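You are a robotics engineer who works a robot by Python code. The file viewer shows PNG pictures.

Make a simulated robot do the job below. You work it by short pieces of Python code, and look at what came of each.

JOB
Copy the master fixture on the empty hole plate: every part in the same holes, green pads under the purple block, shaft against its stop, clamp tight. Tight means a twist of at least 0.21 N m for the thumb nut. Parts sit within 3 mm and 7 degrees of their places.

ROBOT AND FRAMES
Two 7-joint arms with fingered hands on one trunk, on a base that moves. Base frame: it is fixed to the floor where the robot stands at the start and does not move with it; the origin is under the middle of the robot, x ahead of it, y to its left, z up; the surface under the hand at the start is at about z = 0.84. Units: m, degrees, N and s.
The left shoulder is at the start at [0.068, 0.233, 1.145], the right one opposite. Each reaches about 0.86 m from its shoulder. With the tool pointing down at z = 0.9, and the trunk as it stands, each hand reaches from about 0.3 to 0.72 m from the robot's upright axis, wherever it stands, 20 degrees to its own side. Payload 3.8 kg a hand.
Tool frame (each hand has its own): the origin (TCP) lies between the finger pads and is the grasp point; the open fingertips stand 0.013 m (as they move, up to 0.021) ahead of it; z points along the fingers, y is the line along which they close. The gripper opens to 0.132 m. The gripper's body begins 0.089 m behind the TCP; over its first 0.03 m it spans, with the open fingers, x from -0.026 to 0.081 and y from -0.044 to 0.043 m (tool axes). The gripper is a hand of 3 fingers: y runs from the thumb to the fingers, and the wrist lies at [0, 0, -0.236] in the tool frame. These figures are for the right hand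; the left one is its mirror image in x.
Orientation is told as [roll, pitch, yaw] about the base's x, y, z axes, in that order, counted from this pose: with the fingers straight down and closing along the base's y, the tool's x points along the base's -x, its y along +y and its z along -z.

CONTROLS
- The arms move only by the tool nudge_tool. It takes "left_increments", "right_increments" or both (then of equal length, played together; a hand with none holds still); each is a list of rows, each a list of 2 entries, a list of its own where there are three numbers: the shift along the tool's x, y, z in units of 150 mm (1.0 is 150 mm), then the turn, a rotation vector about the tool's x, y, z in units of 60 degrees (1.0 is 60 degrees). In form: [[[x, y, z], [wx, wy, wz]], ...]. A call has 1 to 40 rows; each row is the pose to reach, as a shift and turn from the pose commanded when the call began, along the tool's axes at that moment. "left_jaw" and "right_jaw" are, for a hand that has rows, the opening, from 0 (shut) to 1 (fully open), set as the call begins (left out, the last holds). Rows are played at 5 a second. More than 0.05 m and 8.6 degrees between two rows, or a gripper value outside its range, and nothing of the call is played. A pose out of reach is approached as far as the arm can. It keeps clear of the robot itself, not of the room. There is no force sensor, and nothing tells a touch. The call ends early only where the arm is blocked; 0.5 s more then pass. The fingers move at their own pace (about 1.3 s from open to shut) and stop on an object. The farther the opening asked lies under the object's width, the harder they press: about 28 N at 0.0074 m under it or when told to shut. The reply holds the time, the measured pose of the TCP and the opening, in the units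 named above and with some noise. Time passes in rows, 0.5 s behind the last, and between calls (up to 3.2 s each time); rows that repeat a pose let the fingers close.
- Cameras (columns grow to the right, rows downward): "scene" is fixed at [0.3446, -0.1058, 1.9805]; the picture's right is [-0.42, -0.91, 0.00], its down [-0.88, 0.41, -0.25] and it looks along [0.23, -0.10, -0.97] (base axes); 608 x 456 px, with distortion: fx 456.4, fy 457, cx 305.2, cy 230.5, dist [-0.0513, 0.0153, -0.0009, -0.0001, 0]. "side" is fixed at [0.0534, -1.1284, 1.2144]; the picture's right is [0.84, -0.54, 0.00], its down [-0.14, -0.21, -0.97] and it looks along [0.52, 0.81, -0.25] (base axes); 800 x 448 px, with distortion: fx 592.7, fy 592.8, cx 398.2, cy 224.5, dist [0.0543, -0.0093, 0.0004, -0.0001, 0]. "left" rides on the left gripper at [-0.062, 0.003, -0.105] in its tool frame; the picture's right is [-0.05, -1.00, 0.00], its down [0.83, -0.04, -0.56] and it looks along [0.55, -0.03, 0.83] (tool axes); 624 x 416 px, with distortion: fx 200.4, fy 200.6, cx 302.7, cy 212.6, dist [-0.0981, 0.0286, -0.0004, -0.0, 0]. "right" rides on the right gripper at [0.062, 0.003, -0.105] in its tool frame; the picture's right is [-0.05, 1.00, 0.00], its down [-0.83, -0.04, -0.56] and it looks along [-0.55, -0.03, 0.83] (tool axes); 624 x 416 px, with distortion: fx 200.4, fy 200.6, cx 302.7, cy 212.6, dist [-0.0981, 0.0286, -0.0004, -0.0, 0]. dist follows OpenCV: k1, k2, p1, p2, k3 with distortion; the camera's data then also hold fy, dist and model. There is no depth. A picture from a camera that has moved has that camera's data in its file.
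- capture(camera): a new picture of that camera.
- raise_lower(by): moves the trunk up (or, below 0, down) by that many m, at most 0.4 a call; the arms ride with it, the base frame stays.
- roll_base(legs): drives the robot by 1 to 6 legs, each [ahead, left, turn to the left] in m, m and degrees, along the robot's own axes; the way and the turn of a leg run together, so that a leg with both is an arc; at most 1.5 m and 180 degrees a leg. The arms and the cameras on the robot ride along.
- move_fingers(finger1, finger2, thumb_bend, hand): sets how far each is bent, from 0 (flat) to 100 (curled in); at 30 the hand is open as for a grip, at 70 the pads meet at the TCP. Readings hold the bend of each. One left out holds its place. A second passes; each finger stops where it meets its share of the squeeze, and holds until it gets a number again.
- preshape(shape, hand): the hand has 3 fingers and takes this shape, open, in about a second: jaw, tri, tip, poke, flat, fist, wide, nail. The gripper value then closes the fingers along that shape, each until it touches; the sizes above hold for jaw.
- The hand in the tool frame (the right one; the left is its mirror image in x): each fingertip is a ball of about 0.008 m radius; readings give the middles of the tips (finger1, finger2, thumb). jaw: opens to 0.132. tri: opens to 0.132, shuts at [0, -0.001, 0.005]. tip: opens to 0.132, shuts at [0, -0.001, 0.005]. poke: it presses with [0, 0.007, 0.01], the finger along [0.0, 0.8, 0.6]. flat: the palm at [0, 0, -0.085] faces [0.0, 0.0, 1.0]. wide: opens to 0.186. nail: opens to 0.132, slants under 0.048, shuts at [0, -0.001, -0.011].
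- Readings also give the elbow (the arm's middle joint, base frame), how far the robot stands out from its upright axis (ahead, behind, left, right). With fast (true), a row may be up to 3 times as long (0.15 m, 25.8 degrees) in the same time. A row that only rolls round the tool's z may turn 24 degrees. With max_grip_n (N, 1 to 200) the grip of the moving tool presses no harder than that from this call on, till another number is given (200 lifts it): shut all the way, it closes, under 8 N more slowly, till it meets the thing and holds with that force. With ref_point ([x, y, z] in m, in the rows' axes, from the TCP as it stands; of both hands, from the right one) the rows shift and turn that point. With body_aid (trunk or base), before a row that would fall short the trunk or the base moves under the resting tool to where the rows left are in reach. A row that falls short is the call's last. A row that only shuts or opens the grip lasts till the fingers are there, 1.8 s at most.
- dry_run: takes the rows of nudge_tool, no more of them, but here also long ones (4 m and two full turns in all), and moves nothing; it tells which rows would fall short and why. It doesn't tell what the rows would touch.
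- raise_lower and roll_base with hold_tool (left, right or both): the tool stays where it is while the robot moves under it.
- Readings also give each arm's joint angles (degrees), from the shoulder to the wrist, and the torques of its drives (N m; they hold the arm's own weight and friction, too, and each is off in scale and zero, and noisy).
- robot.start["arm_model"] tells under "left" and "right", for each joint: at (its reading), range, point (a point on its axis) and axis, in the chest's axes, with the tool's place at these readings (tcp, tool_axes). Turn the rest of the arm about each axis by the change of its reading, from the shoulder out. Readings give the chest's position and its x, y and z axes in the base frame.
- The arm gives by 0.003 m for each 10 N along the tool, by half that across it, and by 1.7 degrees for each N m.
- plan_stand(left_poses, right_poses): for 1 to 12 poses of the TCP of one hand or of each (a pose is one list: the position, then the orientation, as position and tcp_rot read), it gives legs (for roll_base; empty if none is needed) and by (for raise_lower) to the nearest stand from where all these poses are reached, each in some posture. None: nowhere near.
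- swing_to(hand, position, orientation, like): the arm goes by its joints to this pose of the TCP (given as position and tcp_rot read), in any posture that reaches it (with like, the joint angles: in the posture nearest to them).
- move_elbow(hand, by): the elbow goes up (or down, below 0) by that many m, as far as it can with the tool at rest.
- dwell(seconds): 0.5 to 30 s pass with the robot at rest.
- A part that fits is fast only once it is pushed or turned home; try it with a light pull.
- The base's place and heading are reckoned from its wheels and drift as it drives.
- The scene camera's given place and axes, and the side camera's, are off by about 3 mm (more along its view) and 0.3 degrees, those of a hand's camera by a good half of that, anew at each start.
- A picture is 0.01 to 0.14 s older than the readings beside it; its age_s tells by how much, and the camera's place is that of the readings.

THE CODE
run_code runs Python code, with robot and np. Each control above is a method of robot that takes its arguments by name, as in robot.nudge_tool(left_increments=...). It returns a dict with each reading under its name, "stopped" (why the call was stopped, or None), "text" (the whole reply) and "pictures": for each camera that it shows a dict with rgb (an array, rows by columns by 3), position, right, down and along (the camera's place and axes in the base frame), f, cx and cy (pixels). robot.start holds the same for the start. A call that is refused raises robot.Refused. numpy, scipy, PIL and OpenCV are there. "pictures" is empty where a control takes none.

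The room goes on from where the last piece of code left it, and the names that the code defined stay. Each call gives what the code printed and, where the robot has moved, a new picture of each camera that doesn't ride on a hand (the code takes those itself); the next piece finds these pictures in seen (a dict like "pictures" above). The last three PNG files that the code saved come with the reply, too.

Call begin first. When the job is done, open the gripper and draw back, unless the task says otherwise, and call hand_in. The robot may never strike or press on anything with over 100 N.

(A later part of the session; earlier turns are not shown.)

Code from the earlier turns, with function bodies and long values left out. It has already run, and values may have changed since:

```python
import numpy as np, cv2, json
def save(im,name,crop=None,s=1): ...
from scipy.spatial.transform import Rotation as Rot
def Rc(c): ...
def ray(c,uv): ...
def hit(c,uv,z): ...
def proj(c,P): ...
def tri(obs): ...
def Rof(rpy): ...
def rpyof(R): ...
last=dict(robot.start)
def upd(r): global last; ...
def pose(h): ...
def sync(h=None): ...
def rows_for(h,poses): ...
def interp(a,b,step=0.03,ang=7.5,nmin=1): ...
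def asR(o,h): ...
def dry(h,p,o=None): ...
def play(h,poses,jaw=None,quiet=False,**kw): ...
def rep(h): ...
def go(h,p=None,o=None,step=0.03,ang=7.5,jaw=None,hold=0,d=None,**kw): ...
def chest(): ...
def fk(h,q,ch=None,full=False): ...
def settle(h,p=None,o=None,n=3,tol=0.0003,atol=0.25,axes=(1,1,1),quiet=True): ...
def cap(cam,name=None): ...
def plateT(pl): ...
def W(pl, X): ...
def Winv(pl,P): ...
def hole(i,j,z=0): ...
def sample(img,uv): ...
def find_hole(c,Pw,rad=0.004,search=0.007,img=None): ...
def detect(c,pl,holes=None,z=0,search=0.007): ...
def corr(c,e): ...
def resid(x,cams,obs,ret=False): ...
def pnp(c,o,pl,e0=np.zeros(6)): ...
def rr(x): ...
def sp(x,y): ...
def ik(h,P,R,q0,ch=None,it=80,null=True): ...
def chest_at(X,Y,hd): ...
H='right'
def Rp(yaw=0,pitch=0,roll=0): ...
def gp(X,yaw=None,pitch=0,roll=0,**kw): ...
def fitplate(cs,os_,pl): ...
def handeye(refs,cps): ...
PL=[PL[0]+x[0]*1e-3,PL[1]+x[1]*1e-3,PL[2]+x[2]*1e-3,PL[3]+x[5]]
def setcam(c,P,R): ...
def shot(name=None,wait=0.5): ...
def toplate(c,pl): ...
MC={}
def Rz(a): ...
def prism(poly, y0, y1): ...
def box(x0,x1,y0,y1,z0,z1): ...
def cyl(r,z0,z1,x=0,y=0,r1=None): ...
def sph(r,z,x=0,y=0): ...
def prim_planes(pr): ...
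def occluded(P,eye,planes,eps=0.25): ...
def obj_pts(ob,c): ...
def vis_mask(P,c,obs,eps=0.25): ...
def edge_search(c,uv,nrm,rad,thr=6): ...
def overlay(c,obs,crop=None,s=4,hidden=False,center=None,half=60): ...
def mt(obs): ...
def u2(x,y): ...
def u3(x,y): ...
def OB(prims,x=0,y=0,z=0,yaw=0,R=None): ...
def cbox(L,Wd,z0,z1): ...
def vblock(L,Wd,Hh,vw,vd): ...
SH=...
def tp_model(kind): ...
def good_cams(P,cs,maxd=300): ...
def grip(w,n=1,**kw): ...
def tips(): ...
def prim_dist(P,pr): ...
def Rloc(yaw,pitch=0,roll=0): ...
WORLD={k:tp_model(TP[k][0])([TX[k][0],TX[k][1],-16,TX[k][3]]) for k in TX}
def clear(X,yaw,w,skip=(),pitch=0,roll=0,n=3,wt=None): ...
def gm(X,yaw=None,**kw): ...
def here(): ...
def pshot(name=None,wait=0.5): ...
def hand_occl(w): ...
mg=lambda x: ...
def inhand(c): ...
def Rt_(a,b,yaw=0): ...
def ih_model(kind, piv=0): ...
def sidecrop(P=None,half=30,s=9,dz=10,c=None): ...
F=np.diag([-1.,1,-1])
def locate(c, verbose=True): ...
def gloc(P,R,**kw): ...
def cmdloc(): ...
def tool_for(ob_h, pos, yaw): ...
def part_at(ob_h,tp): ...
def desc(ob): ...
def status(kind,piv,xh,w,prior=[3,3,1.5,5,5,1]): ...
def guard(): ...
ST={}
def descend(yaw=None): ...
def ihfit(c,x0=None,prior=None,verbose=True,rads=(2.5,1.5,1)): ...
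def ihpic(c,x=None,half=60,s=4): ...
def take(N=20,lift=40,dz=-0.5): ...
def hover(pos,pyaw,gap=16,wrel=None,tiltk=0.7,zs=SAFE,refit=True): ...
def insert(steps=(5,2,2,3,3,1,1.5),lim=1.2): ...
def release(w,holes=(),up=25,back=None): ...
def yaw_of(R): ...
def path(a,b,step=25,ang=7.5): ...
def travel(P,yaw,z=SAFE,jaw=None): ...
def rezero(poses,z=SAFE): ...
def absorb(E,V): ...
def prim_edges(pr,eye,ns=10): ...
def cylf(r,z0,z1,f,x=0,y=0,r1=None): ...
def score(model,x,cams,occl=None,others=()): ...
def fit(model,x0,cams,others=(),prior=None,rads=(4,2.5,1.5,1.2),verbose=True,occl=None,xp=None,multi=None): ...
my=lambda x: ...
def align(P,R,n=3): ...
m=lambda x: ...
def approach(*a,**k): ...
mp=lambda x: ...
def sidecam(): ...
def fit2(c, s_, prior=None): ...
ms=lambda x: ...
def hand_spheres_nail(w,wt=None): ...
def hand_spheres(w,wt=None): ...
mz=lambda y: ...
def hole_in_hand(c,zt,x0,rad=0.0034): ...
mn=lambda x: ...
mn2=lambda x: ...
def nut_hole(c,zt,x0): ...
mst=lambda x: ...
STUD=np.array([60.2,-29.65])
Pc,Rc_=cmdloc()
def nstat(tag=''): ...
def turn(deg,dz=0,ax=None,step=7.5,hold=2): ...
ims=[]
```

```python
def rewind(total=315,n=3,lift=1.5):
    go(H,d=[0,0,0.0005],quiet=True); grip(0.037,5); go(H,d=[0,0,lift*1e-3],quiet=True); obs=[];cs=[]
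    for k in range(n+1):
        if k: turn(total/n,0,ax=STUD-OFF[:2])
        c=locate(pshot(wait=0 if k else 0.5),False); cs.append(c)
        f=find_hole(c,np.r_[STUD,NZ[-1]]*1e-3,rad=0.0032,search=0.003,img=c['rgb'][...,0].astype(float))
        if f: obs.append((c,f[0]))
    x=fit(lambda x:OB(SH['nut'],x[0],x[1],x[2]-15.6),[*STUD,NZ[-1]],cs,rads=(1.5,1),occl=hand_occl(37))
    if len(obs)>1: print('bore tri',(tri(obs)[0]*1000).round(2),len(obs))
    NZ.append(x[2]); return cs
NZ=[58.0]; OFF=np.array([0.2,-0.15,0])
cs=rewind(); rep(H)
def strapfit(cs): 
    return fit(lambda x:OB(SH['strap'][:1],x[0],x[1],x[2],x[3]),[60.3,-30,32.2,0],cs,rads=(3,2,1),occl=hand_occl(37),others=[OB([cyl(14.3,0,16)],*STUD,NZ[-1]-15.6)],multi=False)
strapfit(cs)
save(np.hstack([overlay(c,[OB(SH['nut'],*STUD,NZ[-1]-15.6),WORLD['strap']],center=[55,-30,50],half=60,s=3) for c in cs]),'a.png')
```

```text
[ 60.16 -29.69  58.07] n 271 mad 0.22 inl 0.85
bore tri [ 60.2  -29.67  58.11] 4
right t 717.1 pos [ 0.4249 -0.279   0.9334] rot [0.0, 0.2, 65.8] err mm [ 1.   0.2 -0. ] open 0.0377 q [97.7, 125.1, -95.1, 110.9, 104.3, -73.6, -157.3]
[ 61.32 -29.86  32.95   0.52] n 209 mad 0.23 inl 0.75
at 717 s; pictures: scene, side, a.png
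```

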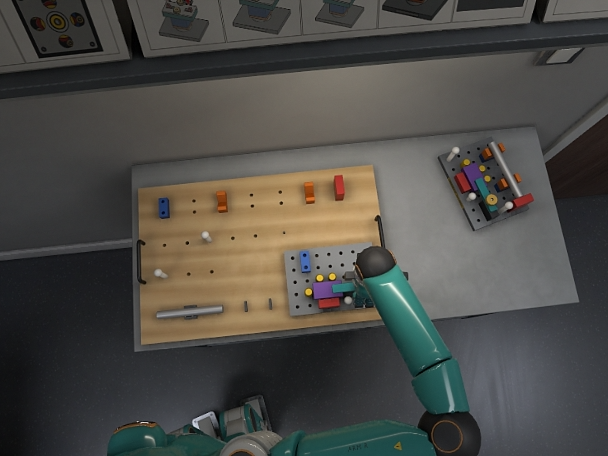

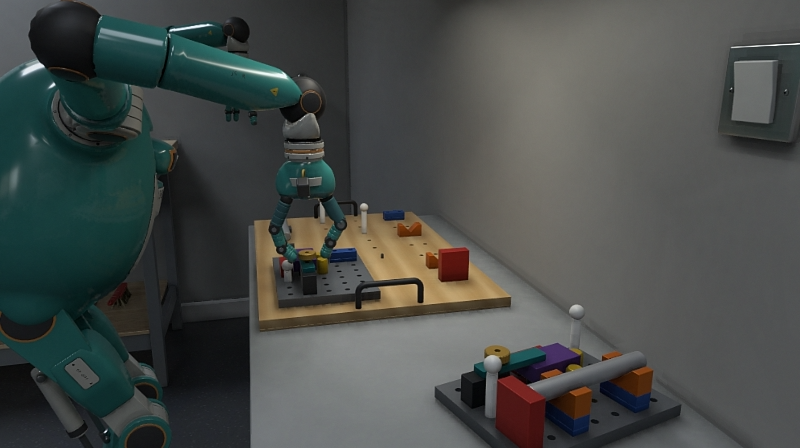

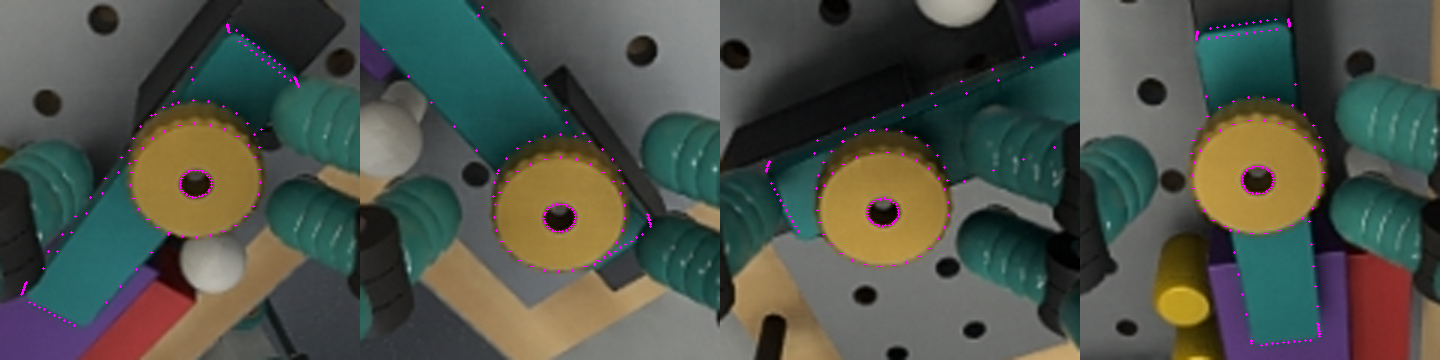

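```python
def regrip(N=14,yaw=85,off=(0.3,2.3),dz=0.2):
    R=Rloc(yaw); P=np.r_[STUD-OFF[:2]-(R@F@[off[0],off[1],0])[:2],NZ[-1]+dz]
    gloc(P,R,step=0.002,hold=1,quiet=True); grip(0,2,max_grip_n=N); upd(robot.dwell(seconds=0.5))
    ST['xh']=np.array([off[0],off[1],-dz-15.6,0,0,0]); print('open',last[H+'_opening']); return nstat('grip')
regrip(); ims=[]
for k in range(7):
    turn(-45,-0.15,ax=STUD-OFF[:2]); d,h=nstat()
    if k in(1,3,6): ims.append(np.vstack([ihpic(ST['c'],s=3),sidecrop([60,-30,50],half=24,s=7.5,dz=0)]))
    if abs(last[H+'_joint torques'][6])>0.2 or np.abs(d).max()>2: break
save(np.hstack(ims),'a.png')
if k==6 and abs(last[H+'_joint torques'][6])<0.2: cs=rewind(); strapfit(cs)
```

```text
open 0.0219
grip yaw 85 cmd z 58.27 defl [ 0.38  0.05 -0.65] drot [ 0.03 -0.12 -0.09] bore [0.75 2.6 ] nut top [ 59.91 -29.7   57.42] tq7 -0.03 q7 -157.1
 yaw 40 cmd z 58.12 defl [ 0.37  0.19 -0.5 ] drot [0.15 0.24 0.29] bore [1.16 2.53] nut top [ 59.65 -28.81  57.43] tq7 -0.01 q7 -113.3
 yaw -5 cmd z 57.97 defl [0.28 0.04 0.59] drot [ 0.13  0.11 -0.15] bore [1.17 2.52] nut top [ 60.14 -28.57  58.36] tq7 -0.01 q7 -68.0
 yaw -50 cmd z 57.82 defl [ 0.49 -0.05  0.59] drot [ 0.05  0.04 -0.06] bore [1.23 2.49] nut top [ 61.08 -28.81  58.21] tq7 -0.05 q7 -22.9
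 yaw -95 cmd z 57.67 defl [ 0.21 -0.07  1.04] drot [-0.1   0.14  0.01] bore [1.16 2.5 ] nut top [ 61.08 -29.44  58.5 ] tq7 -0.03 q7 21.8
 yaw -140 cmd z 57.52 defl [ 0.4  -0.17  0.7 ] drot [-0.12  0.32  0.07] bore [1.13 2.65] nut top [ 61.2  -30.08  58.  ] tq7 -0.06 q7 66.9
 yaw -185 cmd z 57.37 defl [ 0.01 -0.07  1.04] drot [0.24 0.26 0.08] bore [0.96 2.74] nut top [ 60.39 -30.26  58.19] tq7 -0.06 q7 112.0
 yaw 130 cmd z 57.22 defl [ 0.09 -0.07  0.63] drot [ 0.17  0.18 -0.26] bore [0.91 2.71] nut top [ 59.88 -30.28  57.63] tq7 -0.03 q7 157.0
[ 59.66 -29.77  57.19] n 271 mad 0.25 inl 0.87
bore tri [ 59.66 -29.76  57.08] 4
[ 60.56 -30.43  32.8    1.68] n 158 mad 0.27 inl 0.69
at 746 s; pictures: scene, side, a.png
```

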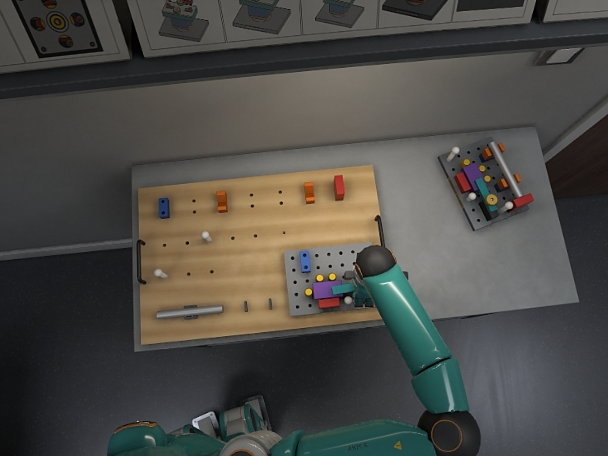

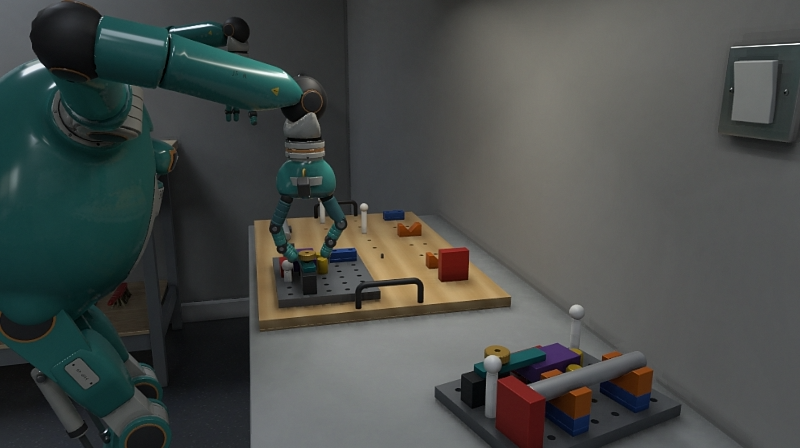

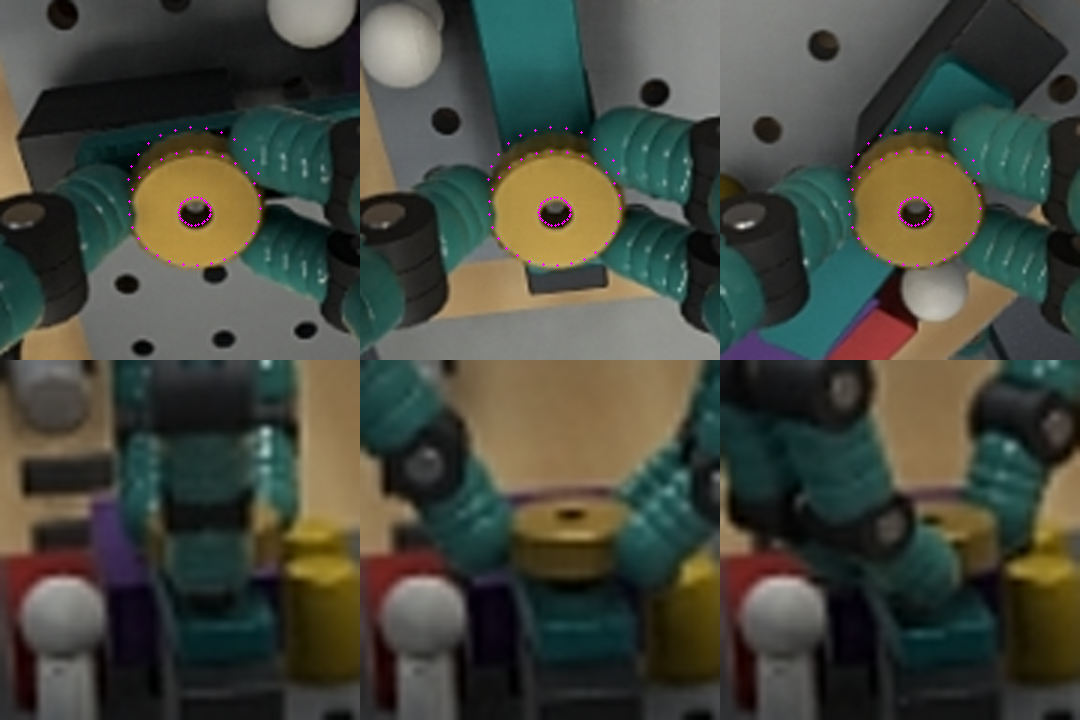

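```python
def strapfit(cs,verbose=True):
    m=lambda x:OB(SH['strap'][:1],x[0],x[1],32.3,x[2]); oth=[OB([cyl(14.3,0,16)],*STUD,NZ[-1]-15.6)]; oc=hand_occl(last[H+'_opening']*1000+2)
    sc_=[(score(m,[60.3,-30,a],cs,oc,oth),a) for a in np.arange(-14,14.1,0.7)]; a=max(sc_)[1]
    x=fit(m,[60.3,-30,a],cs,rads=(2,1.2,1),occl=oc,others=oth,verbose=verbose,prior=[0.5,0.5,5]); WORLD['strap']=OB(SH['strap'],x[0],x[1],32,x[2]); return x
x=strapfit(cs)
save(np.hstack([overlay(c,[OB(SH['nut'],*STUD,NZ[-1]-15.6),WORLD['strap']],center=[45,-30,50],half=80,s=3) for c in cs]),'a.png')
```

```text
[ 60.6  -29.9    3.98] n 211 mad 0.33 inl 0.71
at 746 s; pictures: a.png
```

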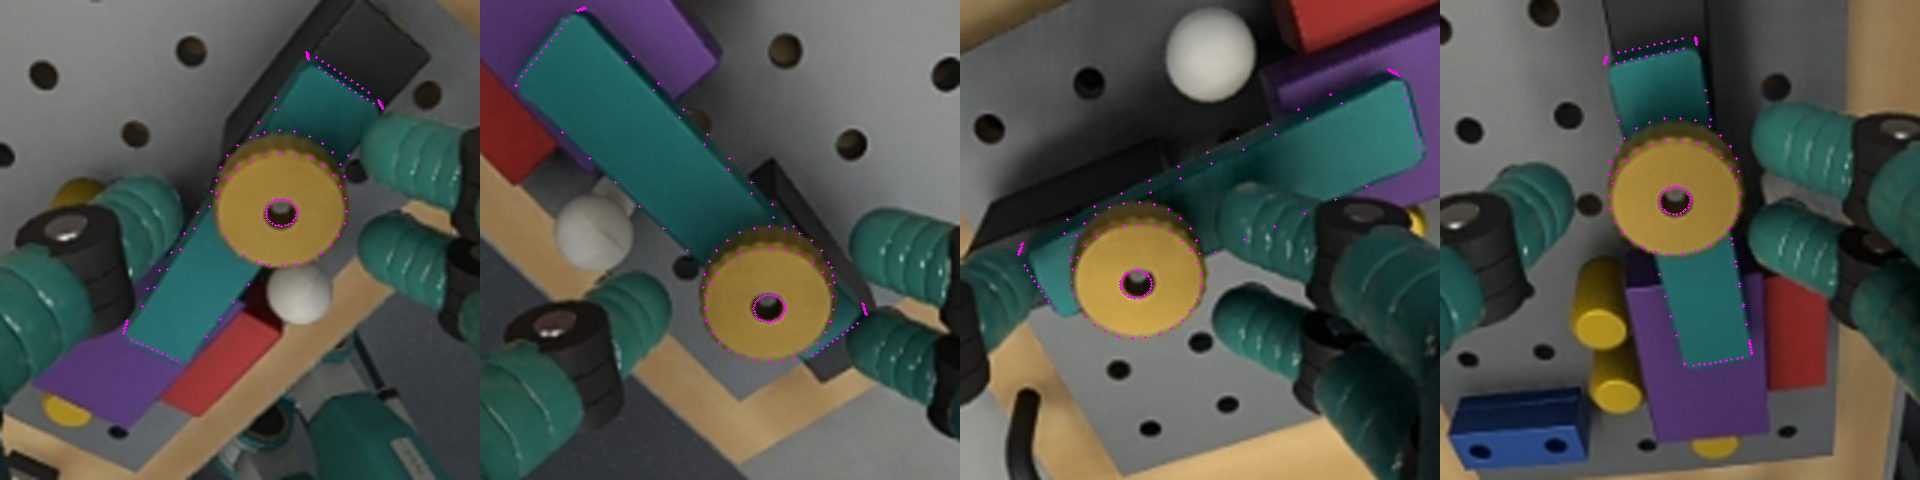

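```python
STUD=np.array([60.0,-29.8])
regrip(N=12,off=(0.5,2.5),dz=0.6); ims=[]
for k in range(7):
    turn(-45,-0.125,ax=STUD-OFF[:2]); d,h=nstat()
    if abs(last[H+'_joint torques'][6])>0.2 or np.abs(d).max()>2: break
if k==6 and abs(last[H+'_joint torques'][6])<0.2:
    cs=rewind(); x=strapfit(cs)
    save(np.hstack([overlay(c,[OB(SH['nut'],*STUD,NZ[-1]-15.6),WORLD['strap']],center=[45,-30,50],half=80,s=3) for c in cs]),'a.png')
```

```text
open 0.0202
grip yaw 85 cmd z 57.79 defl [-0.33 -0.04  0.2 ] drot [-0.19  0.02 -0.22] bore [0.04 2.04] nut top [ 59.96 -29.27  57.4 ] tq7 -0.03 q7 -157.0
 yaw 40 cmd z 57.67 defl [-0.41  0.29  0.17] drot [ 0.15 -0.    0.04] bore None nut top None tq7 -0.03 q7 -112.7
 yaw -5 cmd z 57.54 defl [-0.15  0.43  0.05] drot [ 0.15 -0.02  0.18] bore None nut top None tq7 0.06 q7 -68.0
 yaw -50 cmd z 57.42 defl [0.23 0.43 0.15] drot [ 0.13 -0.15 -0.11] bore None nut top None tq7 -0.05 q7 -22.5
 yaw -95 cmd z 57.29 defl [0.44 0.27 0.33] drot [ 0.11  0.12 -0.23] bore None nut top None tq7 -0.03 q7 22.2
 yaw -140 cmd z 57.17 defl [ 0.61 -0.16  0.33] drot [-0.05  0.09  0.06] bore None nut top None tq7 -0.02 q7 67.1
 yaw -185 cmd z 57.04 defl [ 0.6  -0.41  0.29] drot [ 0.    0.09 -0.1 ] bore [-0.12  2.16] nut top [ 60.12 -29.42  56.73] tq7 -0.04 q7 112.2
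 yaw 130 cmd z 56.92 defl [-0.01 -0.45  0.38] drot [-0.02  0.04  0.05] bore [-0.06  2.26] nut top [ 60.07 -29.56  56.7 ] tq7 -0.03 q7 156.9
[ 59.84 -29.72  56.33] n 270 mad 0.26 inl 0.81
[ 60.82 -29.93   3.65] n 189 mad 0.30 inl 0.75
at 774 s; pictures: scene, side, a.png
```

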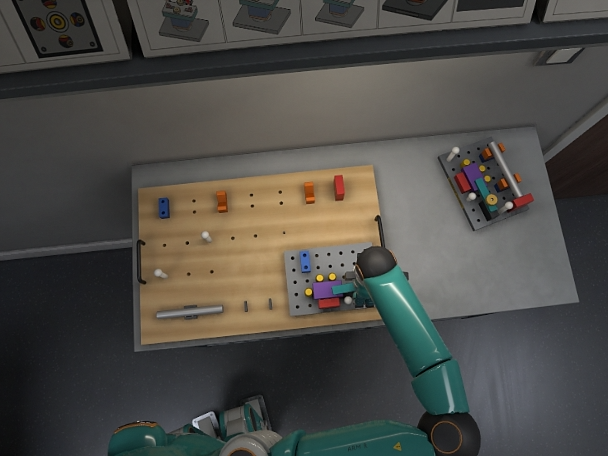

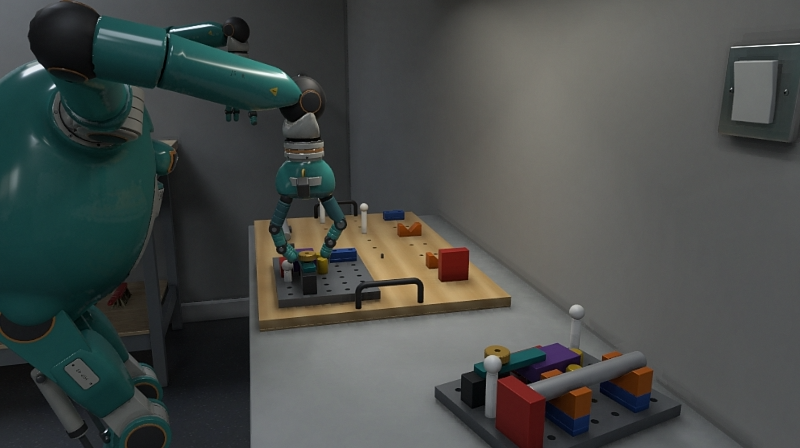

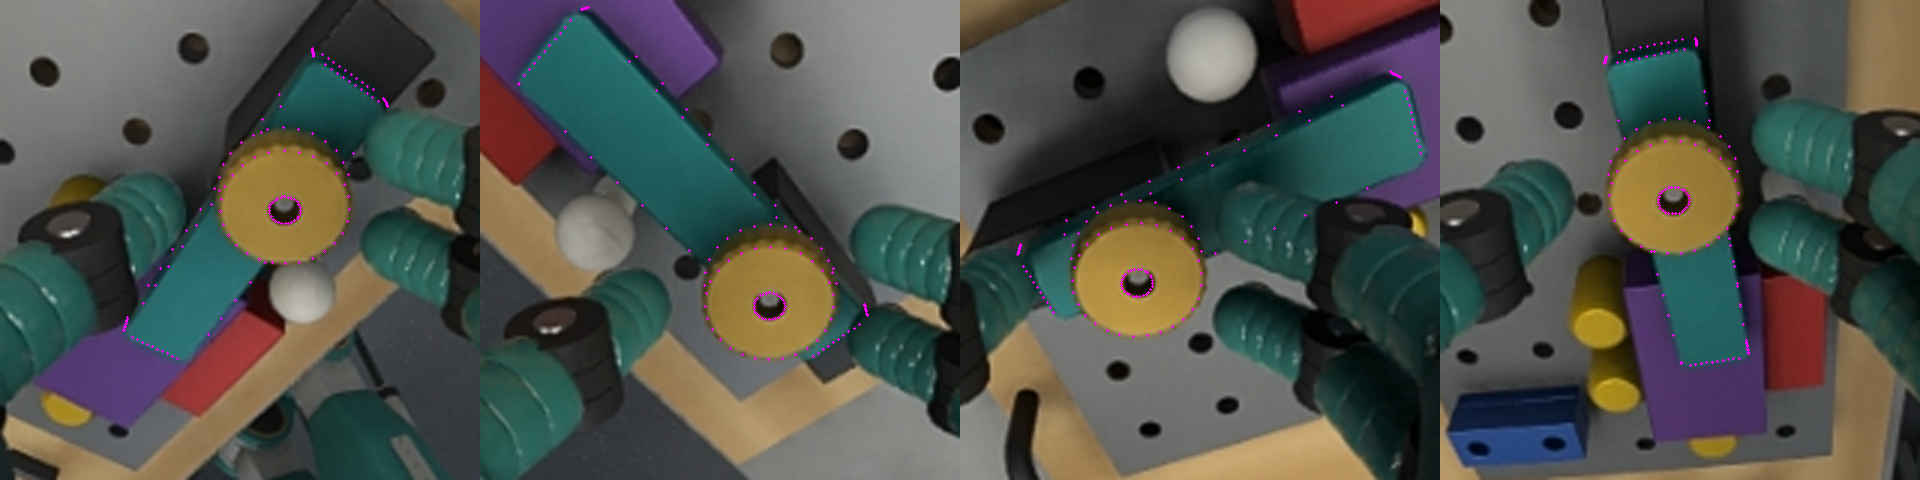

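```python
go(H,d=[0,0,0.025],step=0.008,quiet=True)
travel([3,-21,60],-90,z=85,jaw=50/132); grip(0.05,3)
print(clear([3,-21,46.6],-90,50),clear([3,-14.4,46.6],-90,50))
gm([3,-21,46.8],-90,step=0.003,hold=2,quiet=True); c=locate(pshot()); print(tips()); x=strapfit([c])
for yy in (-17.5,-16.3,-15.3,-14.5,-13.8,-13.1):
    gm([3,yy,46.8],-90,step=0.001,hold=2,quiet=True); c=locate(pshot(wait=0),False); print(yy,end=' '); x=strapfit([c])
    if x[2]<0.9: break
gm([3,-21,46.8],-90,step=0.002,quiet=True); gm([10,-21,75],-90,step=0.01,quiet=True); c=locate(pshot()); x=strapfit([c])
save(overlay(c,[OB(SH['nut'],*STUD,NZ[-1]-15.6),WORLD['strap'],WORLD['purple']],center=[25,-30,40],half=80,s=5),'a.png')
```

```text
[(3.2, 'strap'), (3.6, 'purple'), (8.9, 'y1')] [(-3.0, 'strap'), (2.3, 'purple'), (11.3, 'y1')]
locate n 15 mad 0.05 true [  3.26 -20.77  48.21] true-cmd [0.26 0.23 1.41] [-0.43 -0.01  0.21]
[[ 12.4  33.2   5.6]
 [-12.   33.1   5.5]
 [  0.4 -33.6   4.3]]
[ 59.99 -30.03   3.34] n 54 mad 0.23 inl 0.70
-17.5 [ 59.93 -30.02   3.19] n 53 mad 0.20 inl 0.74
-16.3 [ 60.05 -30.09   1.22] n 52 mad 0.16 inl 0.73
-15.3 [ 60.06 -30.     1.1 ] n 52 mad 0.16 inl 0.75
-14.5 [ 60.13 -30.19   0.3 ] n 53 mad 0.21 inl 0.72
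locate n 17 mad 0.05 true [ 10.68 -21.21  76.36] true-cmd [ 0.68 -0.21  1.36] [-0.37 -0.    0.22]
[ 60.2  -30.04   0.89] n 54 mad 0.19 inl 0.72
at 791 s; pictures: scene, side, a.png
```

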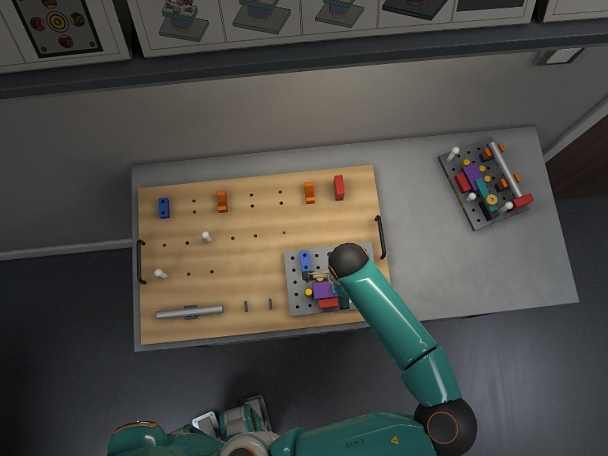

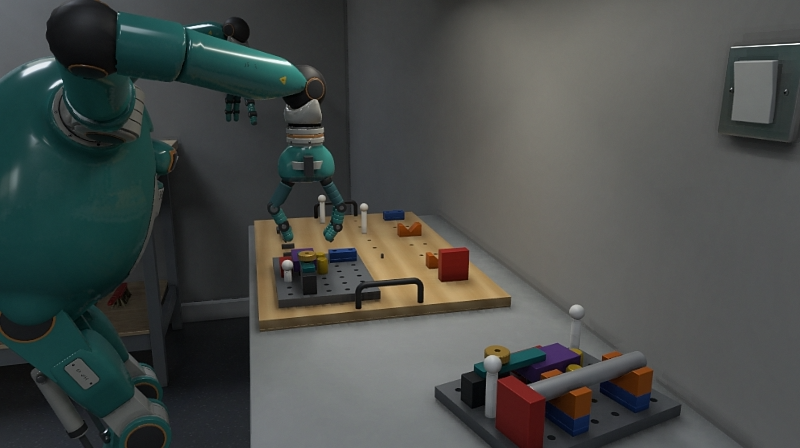

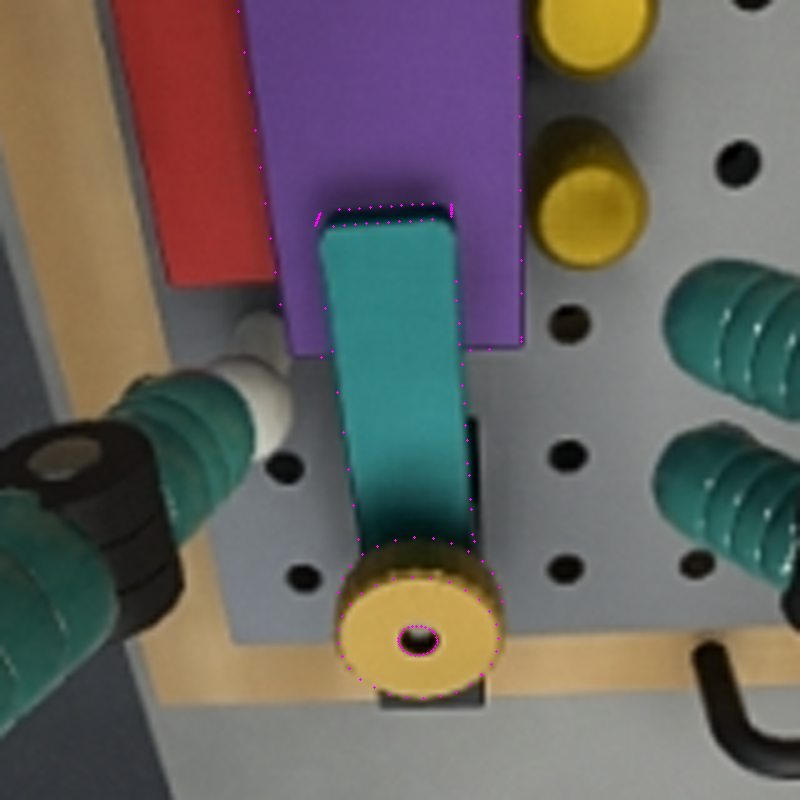

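```python
travel([60,-27.5,85],0,z=85,jaw=38/132); E=[]
for yw in (-90,0,85):
    travel([60,-27.5,80],yw,z=80); c=locate(pshot()); E.append(c['tp'][0]-c['tpc'][0])
rep(H); print(last['chest position'])
```

```text
locate n 13 mad 0.03 true [ 60.39 -27.7   80.87] true-cmd [ 0.39 -0.2   0.87] [-0.12  0.    0.11]
locate n 10 mad 0.02 true [ 60.21 -27.15  80.73] true-cmd [0.21 0.35 0.73] [-0.01  0.01  0.07]
locate n 12 mad 0.04 true [ 60.31 -27.28  81.17] true-cmd [0.31 0.22 1.17] [-0.22  0.1  -0.01]
right t 804.4 pos [ 0.4251 -0.2792  0.9554] rot [0.2, 0.0, 65.7] err mm [ 1.3 -1.   1.1] open 0.038 q [99.7, 126.3, -92.3, 110.4, 105.7, -78.3, -157.6]
[0.1864, 0.2977, 1.1362]
at 804 s; pictures: scene, side
```

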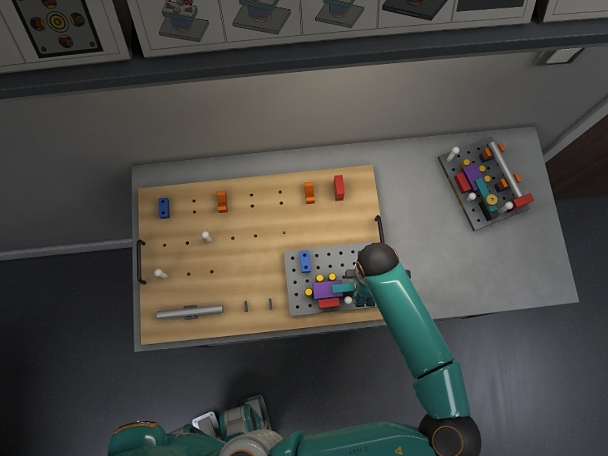

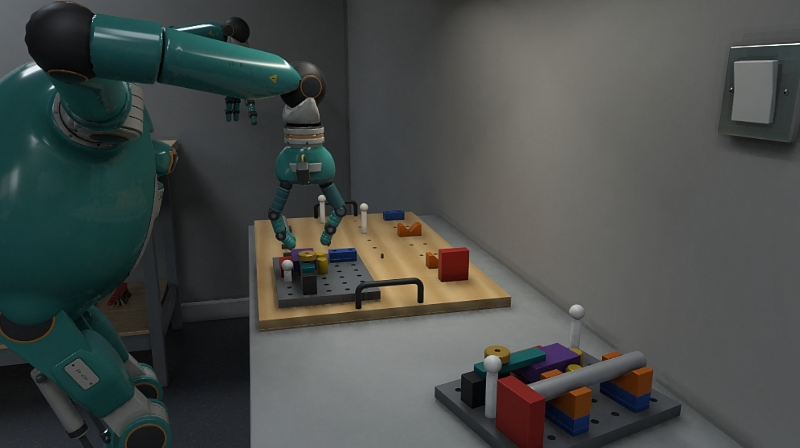

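```python
absorb(np.array([[0.3,0.05,0.8]]),np.array([[-0.1,0,0.05]])); OFF=np.zeros(3); STUD=np.array([59.95,-29.8])
def tq7(n=6):
    v=[]
    for i in range(n): upd(robot.dwell(seconds=0.5)); v.append(last[H+'_joint torques'][6])
    return float(np.mean(v))
T0=tq7(10); print('zero',T0)
regrip(N=20,off=(0.4,2.5),dz=0.6); print(tq7())
tot=0
while tot<300:
    stp=20 if tot<140 else 10
    turn(-stp,-stp/360,ax=STUD); tot+=stp; d,h=nstat(str(tot)); t=last[H+'_joint torques'][6]-T0
    if abs(t)>0.09:
        t=tq7(4)-T0; print('   avg',t)
        if abs(t)>0.08: break
    if np.abs(d).max()>2: break
c=ST['c']; x=strapfit([c])
save(np.hstack([overlay(c,[OB(SH['nut'],*STUD,40),WORLD['strap']],center=[45,-30,50],half=80,s=3),sidecrop([60,-30,50],half=24,s=10,dz=0)]),'a.png')
```

```text
zero -0.027000000000000003
open 0.0208
grip yaw 85 cmd z 56.93 defl [ 0.31  0.5  -0.13] drot [ 0.22  0.01 -0.07] bore [0.7 2.9] nut top [ 59.92 -29.67  56.18] tq7 -0.02 q7 -157.3
-0.043333333333333335
20 yaw 65 cmd z 56.87 defl [ 0.23  0.33 -0.49] drot [ 0.01  0.   -0.07] bore None nut top None tq7 -0.05 q7 -137.1
40 yaw 45 cmd z 56.82 defl [ 0.22  0.2  -0.56] drot [ 0.06  0.06 -0.  ] bore None nut top None tq7 -0.05 q7 -117.6
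60 yaw 25 cmd z 56.76 defl [ 0.19  0.03 -0.58] drot [ 0.46  0.06 -0.16] bore None nut top None tq7 -0.02 q7 -97.8
80 yaw 5 cmd z 56.70 defl [ 0.08 -0.04 -0.52] drot [ 0.1   0.08 -0.22] bore None nut top None tq7 -0.04 q7 -77.7
100 yaw -15 cmd z 56.65 defl [-0.17 -0.03 -0.39] drot [-0.06  0.07 -0.24] bore None nut top None tq7 -0.05 q7 -57.8
120 yaw -35 cmd z 56.59 defl [-0.37  0.16 -0.29] drot [-0.05  0.1  -0.21] bore None nut top None tq7 -0.05 q7 -37.9
140 yaw -55 cmd z 56.54 defl [-0.31  0.18 -0.37] drot [-0.08  0.24 -0.13] bore None nut top None tq7 -0.05 q7 -17.8
150 yaw -65 cmd z 56.51 defl [-0.54  0.08 -0.42] drot [-0.08  0.16 -0.11] bore None nut top None tq7 -0.03 q7 -7.8
160 yaw -75 cmd z 56.48 defl [-0.51  0.02 -0.47] drot [-0.02  0.29  0.16] bore None nut top None tq7 -0.06 q7 1.9
170 yaw -85 cmd z 56.45 defl [-0.48  0.36 -0.5 ] drot [-0.    0.36 -0.2 ] bore None nut top None tq7 -0.05 q7 12.2
180 yaw -95 cmd z 56.43 defl [ 0.14  0.09 -0.31] drot [-0.09  0.11 -0.11] bore None nut top None tq7 0.01 q7 22.5
190 yaw -105 cmd z 56.40 defl [-0.17  0.04 -0.33] drot [-0.09  0.1   0.15] bore None nut top None tq7 -0.03 q7 32.5
200 yaw -115 cmd z 56.37 defl [-0.27  0.2  -0.11] drot [-0.1   0.1  -0.23] bore None nut top None tq7 -0.04 q7 42.9
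210 yaw -125 cmd z 56.34 defl [-0.38  0.3  -0.27] drot [-0.03  0.02 -0.26] bore None nut top None tq7 -0.04 q7 52.9
220 yaw -135 cmd z 56.32 defl [-0.23  0.38 -0.28] drot [0.09 0.07 0.14] bore None nut top None tq7 -0.05 q7 62.5
230 yaw -145 cmd z 56.29 defl [-0.23  0.54 -0.28] drot [0.19 0.06 0.08] bore [1.   2.75] nut top [ 60.27 -29.61  55.4 ] tq7 -0.04 q7 72.5
240 yaw -155 cmd z 56.26 defl [-0.21 -0.03 -0.19] drot [-0.01  0.14 -0.13] bore None nut top None tq7 -0.04 q7 82.6
250 yaw -165 cmd z 56.23 defl [-0.11  0.4  -0.26] drot [ 0.12  0.02 -0.2 ] bore None nut top None tq7 -0.01 q7 92.8
260 yaw -175 cmd z 56.20 defl [ 0.06  0.12 -0.42] drot [0.37 0.01 0.11] bore [1.03 2.74] nut top [ 60.31 -30.28  55.18] tq7 -0.05 q7 102.5
270 yaw -185 cmd z 56.18 defl [ 0.02  0.61 -0.39] drot [0.06 0.09 0.01] bore [1.01 2.69] nut top [ 60.1  -29.81  55.18] tq7 -0.02 q7 112.5
280 yaw -195 cmd z 56.15 defl [ 0.22  0.46 -0.1 ] drot [ 0.11  0.02 -0.17] bore [0.91 2.75] nut top [ 60.28 -29.9   55.44] tq7 -0.04 q7 122.5
290 yaw -205 cmd z 56.12 defl [ 0.39  0.73 -0.25] drot [ 0.23  0.01 -0.19] bore [1.14 2.38] nut top [ 59.91 -29.7   55.27] tq7 -0.04 q7 132.4
300 yaw -215 cmd z 56.09 defl [ 0.43  0.63 -0.23] drot [ 0.24 -0.04 -0.1 ] bore [1.15 2.28] nut top [ 59.76 -29.66  55.25] tq7 -0.05 q7 142.7
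[ 60.43 -29.9    0.84] n 15 mad 0.33 inl 0.67
at 840 s; pictures: scene, side, a.png
```

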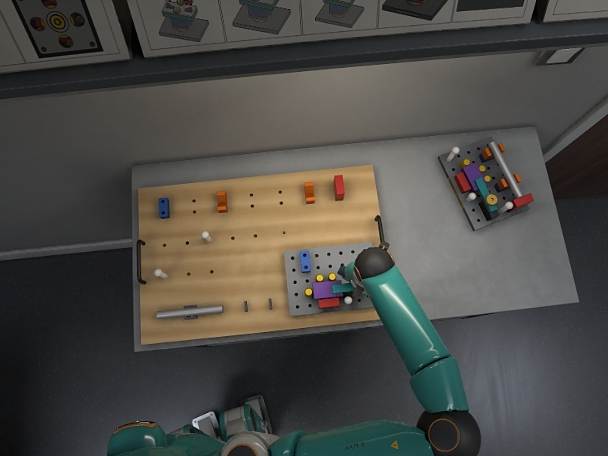

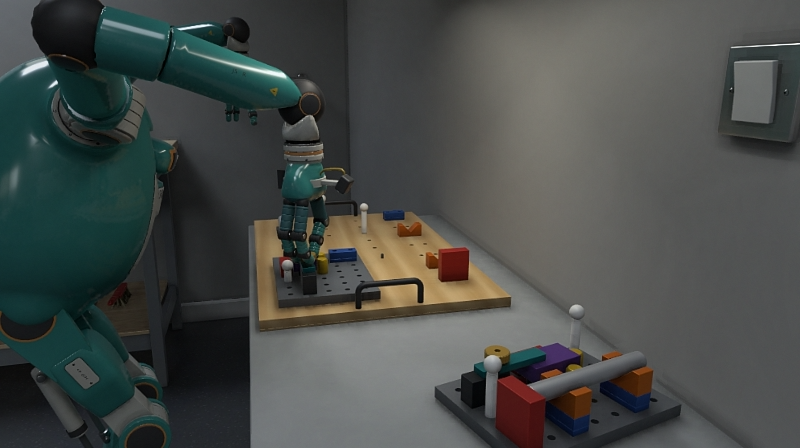

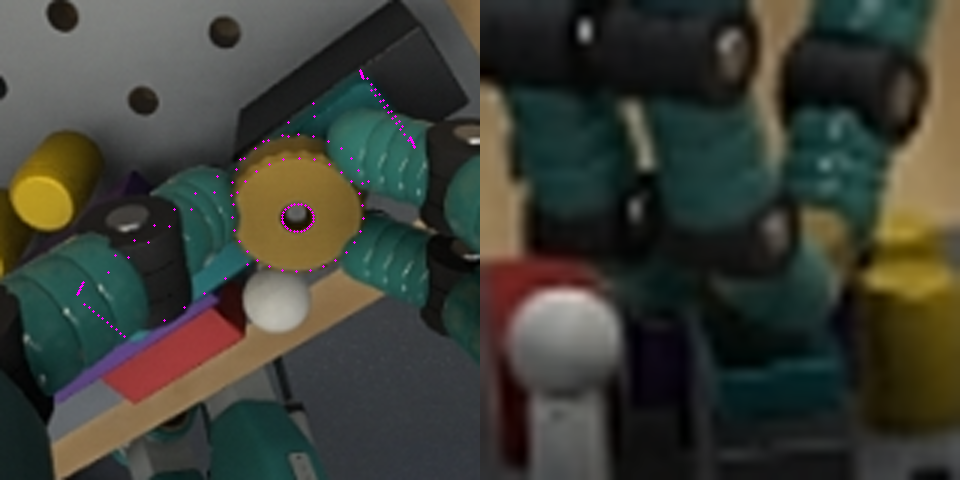

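```python
NZ.append(55.5); cs=rewind(total=300); x=strapfit(cs)
save(np.hstack([overlay(c,[OB(SH['nut'],*STUD,NZ[-1]-15.6),WORLD['strap']],center=[55,-30,50],half=40,s=6) for c in cs]),'a.png')
save(sidecrop([60,-30,48],half=24,s=16,dz=0),'b.png')
fit(lambda x:OB(SH['nut'],x[0],x[1],x[2]-15.6),[60,-30,55.5],[MC[k_] for k_ in ('m2','m3','m4','m5','m6')],rads=(1.5,1))
```

```text
[ 59.67 -29.69  55.53] n 267 mad 0.28 inl 0.79
[ 60.7  -30.1    1.33] n 189 mad 0.27 inl 0.76
[ 59.94 -30.13  55.67] n 314 mad 0.22 inl 0.79
at 853 s; pictures: scene, side, a.png, b.png
```

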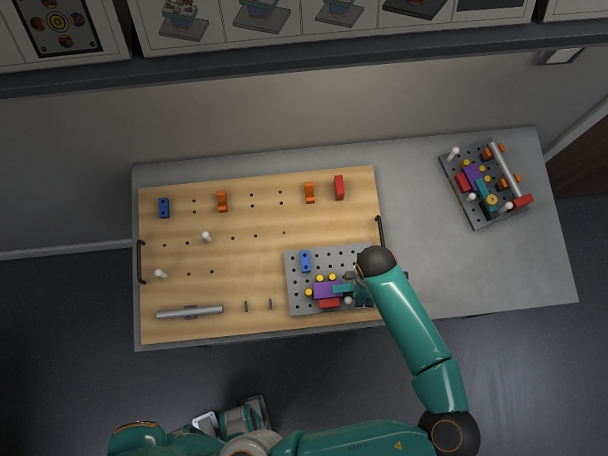

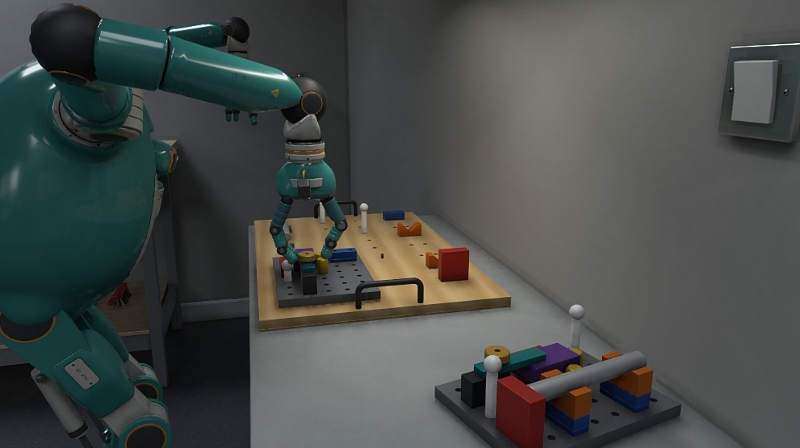

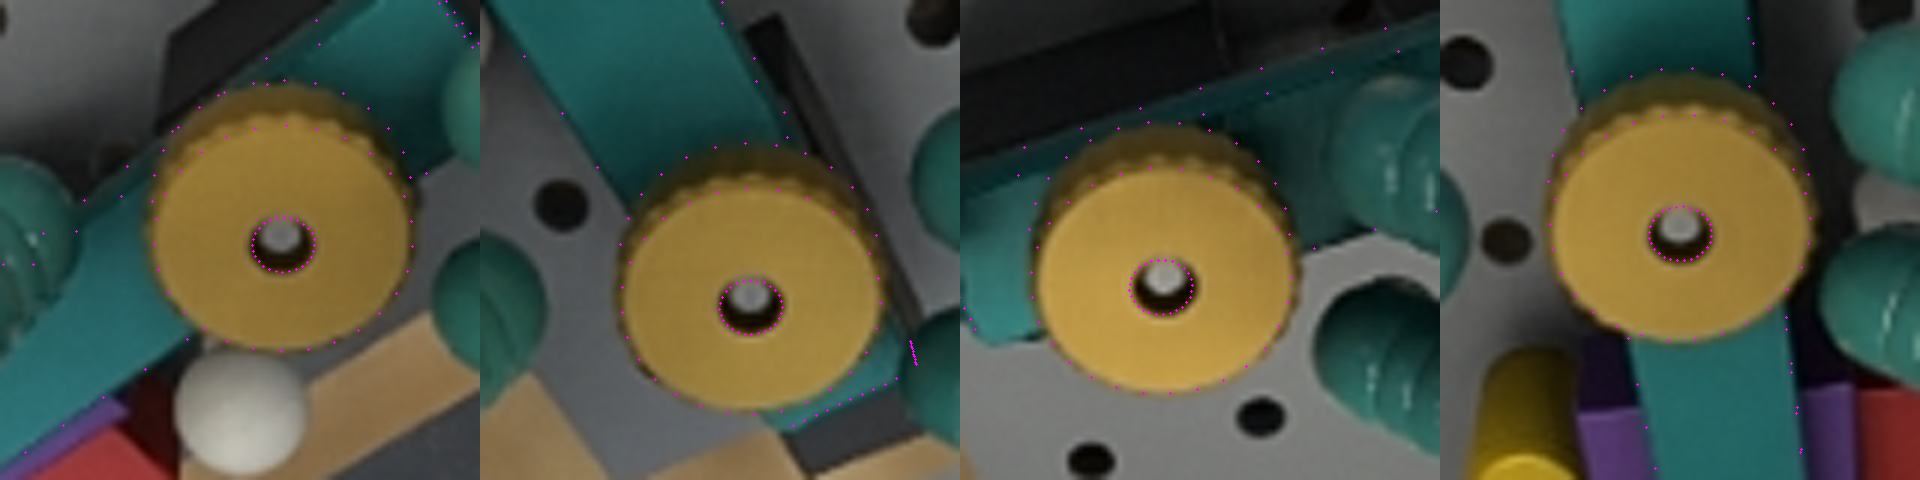

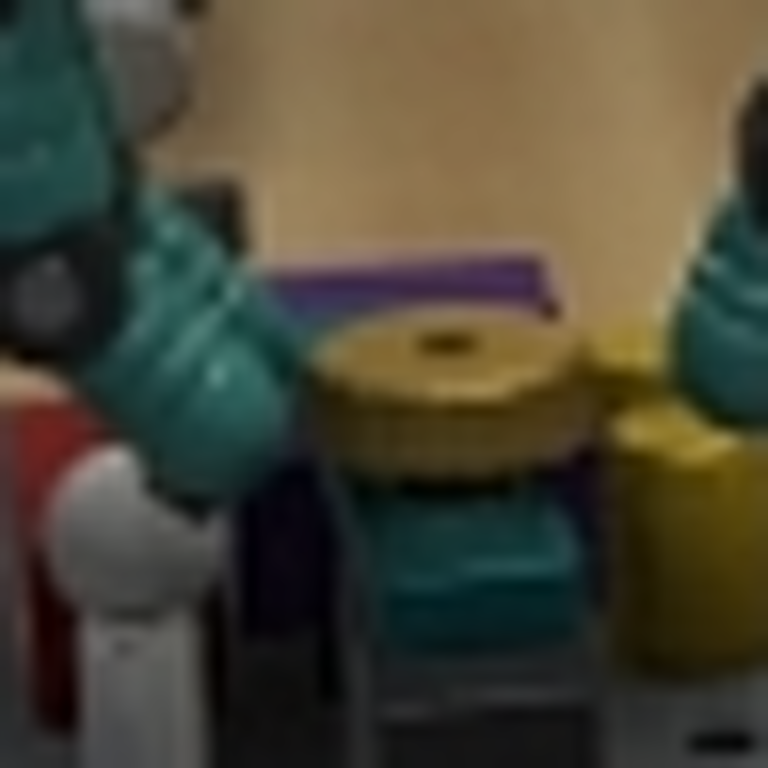

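```python
STUD=np.array([59.8,-29.75])
regrip(N=20,off=(0.5,2.5),dz=0.6)
tot=0
while tot<300:
    stp=10
    turn(-stp,-stp/360,ax=STUD); tot+=stp; d,h=nstat(str(tot)); t=last[H+'_joint torques'][6]-T0
    if abs(t)>0.08:
        t=tq7(4)-T0; print('   avg',t)
        if abs(t)>0.07: break
    if np.abs(d).max()>2: break
c=ST['c']; x=strapfit([c])
save(np.hstack([overlay(c,[OB(SH['nut'],*STUD,39.5),WORLD['strap']],center=[45,-30,50],half=80,s=3),sidecrop([60,-30,50],half=24,s=10,dz=0)]),'a.png')
```

```text
open 0.0207
grip yaw 85 cmd z 56.13 defl [ 0.07 -0.2  -0.37] drot [-0.1   0.24 -0.07] bore None nut top None tq7 -0.03 q7 -157.4
10 yaw 75 cmd z 56.10 defl [-0.07 -0.27 -0.5 ] drot [0.05 0.25 0.17] bore None nut top None tq7 -0.05 q7 -147.7
20 yaw 65 cmd z 56.08 defl [-0.16 -0.25 -0.72] drot [-0.04  0.36 -0.18] bore None nut top None tq7 -0.04 q7 -137.5
30 yaw 55 cmd z 56.05 defl [-0.31 -0.41 -0.6 ] drot [ 0.22  0.25 -0.22] bore None nut top None tq7 -0.03 q7 -127.7
40 yaw 45 cmd z 56.02 defl [-0.42 -0.16 -0.48] drot [0.16 0.33 0.35] bore None nut top None tq7 -0.04 q7 -118.4
50 yaw 35 cmd z 55.99 defl [-0.31  0.02 -0.19] drot [ 0.12  0.23 -0.1 ] bore None nut top None tq7 -0.05 q7 -107.8
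60 yaw 25 cmd z 55.96 defl [-0.57 -0.47  0.38] drot [ 0.06  0.28 -0.18] bore None nut top None tq7 -0.03 q7 -97.9
70 yaw 15 cmd z 55.94 defl [-0.44 -0.11  0.18] drot [ 0.01  0.08 -0.21] bore None nut top None tq7 -0.04 q7 -87.8
80 yaw 5 cmd z 55.91 defl [-0.05  0.44  0.42] drot [-0.04  0.1  -0.11] bore None nut top None tq7 -0.01 q7 -78.0
90 yaw -5 cmd z 55.88 defl [-0.04  0.56  0.45] drot [-0.04  0.17 -0.07] bore None nut top None tq7 0.0 q7 -67.8
100 yaw -15 cmd z 55.85 defl [0.19 0.3  0.43] drot [-0.04  0.23  0.06] bore None nut top None tq7 0.04 q7 -58.1
110 yaw -25 cmd z 55.83 defl [-0.07  0.17  0.51] drot [-0.12 -0.1  -0.19] bore None nut top None tq7 -0.03 q7 -47.6
120 yaw -35 cmd z 55.80 defl [0.14 0.79 0.17] drot [ 0.35 -0.06  0.14] bore None nut top None tq7 0.03 q7 -37.6
130 yaw -45 cmd z 55.77 defl [0.54 0.17 0.27] drot [0.22 0.07 0.03] bore None nut top None tq7 -0.03 q7 -27.9
140 yaw -55 cmd z 55.74 defl [0.24 0.59 0.25] drot [ 0.15  0.13 -0.27] bore None nut top None tq7 -0.06 q7 -17.6
150 yaw -65 cmd z 55.71 defl [0.64 0.86 0.26] drot [ 0.26  0.05 -0.26] bore None nut top None tq7 -0.07 q7 -7.5
160 yaw -75 cmd z 55.69 defl [0.62 0.91 0.33] drot [0.24 0.1  0.06] bore None nut top None tq7 0.02 q7 2.2
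170 yaw -85 cmd z 55.66 defl [0.18 0.09 0.89] drot [0.23 0.11 0.17] bore None nut top None tq7 -0.04 q7 12.3
180 yaw -95 cmd z 55.63 defl [0.88 0.39 1.27] drot [0.19 0.08 0.05] bore None nut top None tq7 -0.04 q7 22.3
190 yaw -105 cmd z 55.60 defl [0.74 0.54 1.08] drot [ 0.14  0.04 -0.18] bore None nut top None tq7 -0.02 q7 32.5
200 yaw -115 cmd z 55.58 defl [-0.02  0.31  1.29] drot [ 0.1   0.04 -0.15] bore None nut top None tq7 -0.03 q7 42.7
210 yaw -125 cmd z 55.55 defl [0.58 0.18 1.1 ] drot [-0.17  0.1  -0.2 ] bore None nut top None tq7 0.02 q7 52.6
220 yaw -135 cmd z 55.52 defl [0.47 0.34 0.95] drot [-0.05  0.12  0.03] bore None nut top None tq7 0.02 q7 62.5
230 yaw -145 cmd z 55.49 defl [0.27 0.57 0.63] drot [0.03 0.09 0.02] bore [0.9 1.9] nut top [ 59.8  -29.85  55.52] tq7 0.08 q7 72.5
   avg 0.092
[ 60.42 -29.99   2.67] n 31 mad 0.13 inl 0.74
at 879 s; pictures: scene, side, a.png
```

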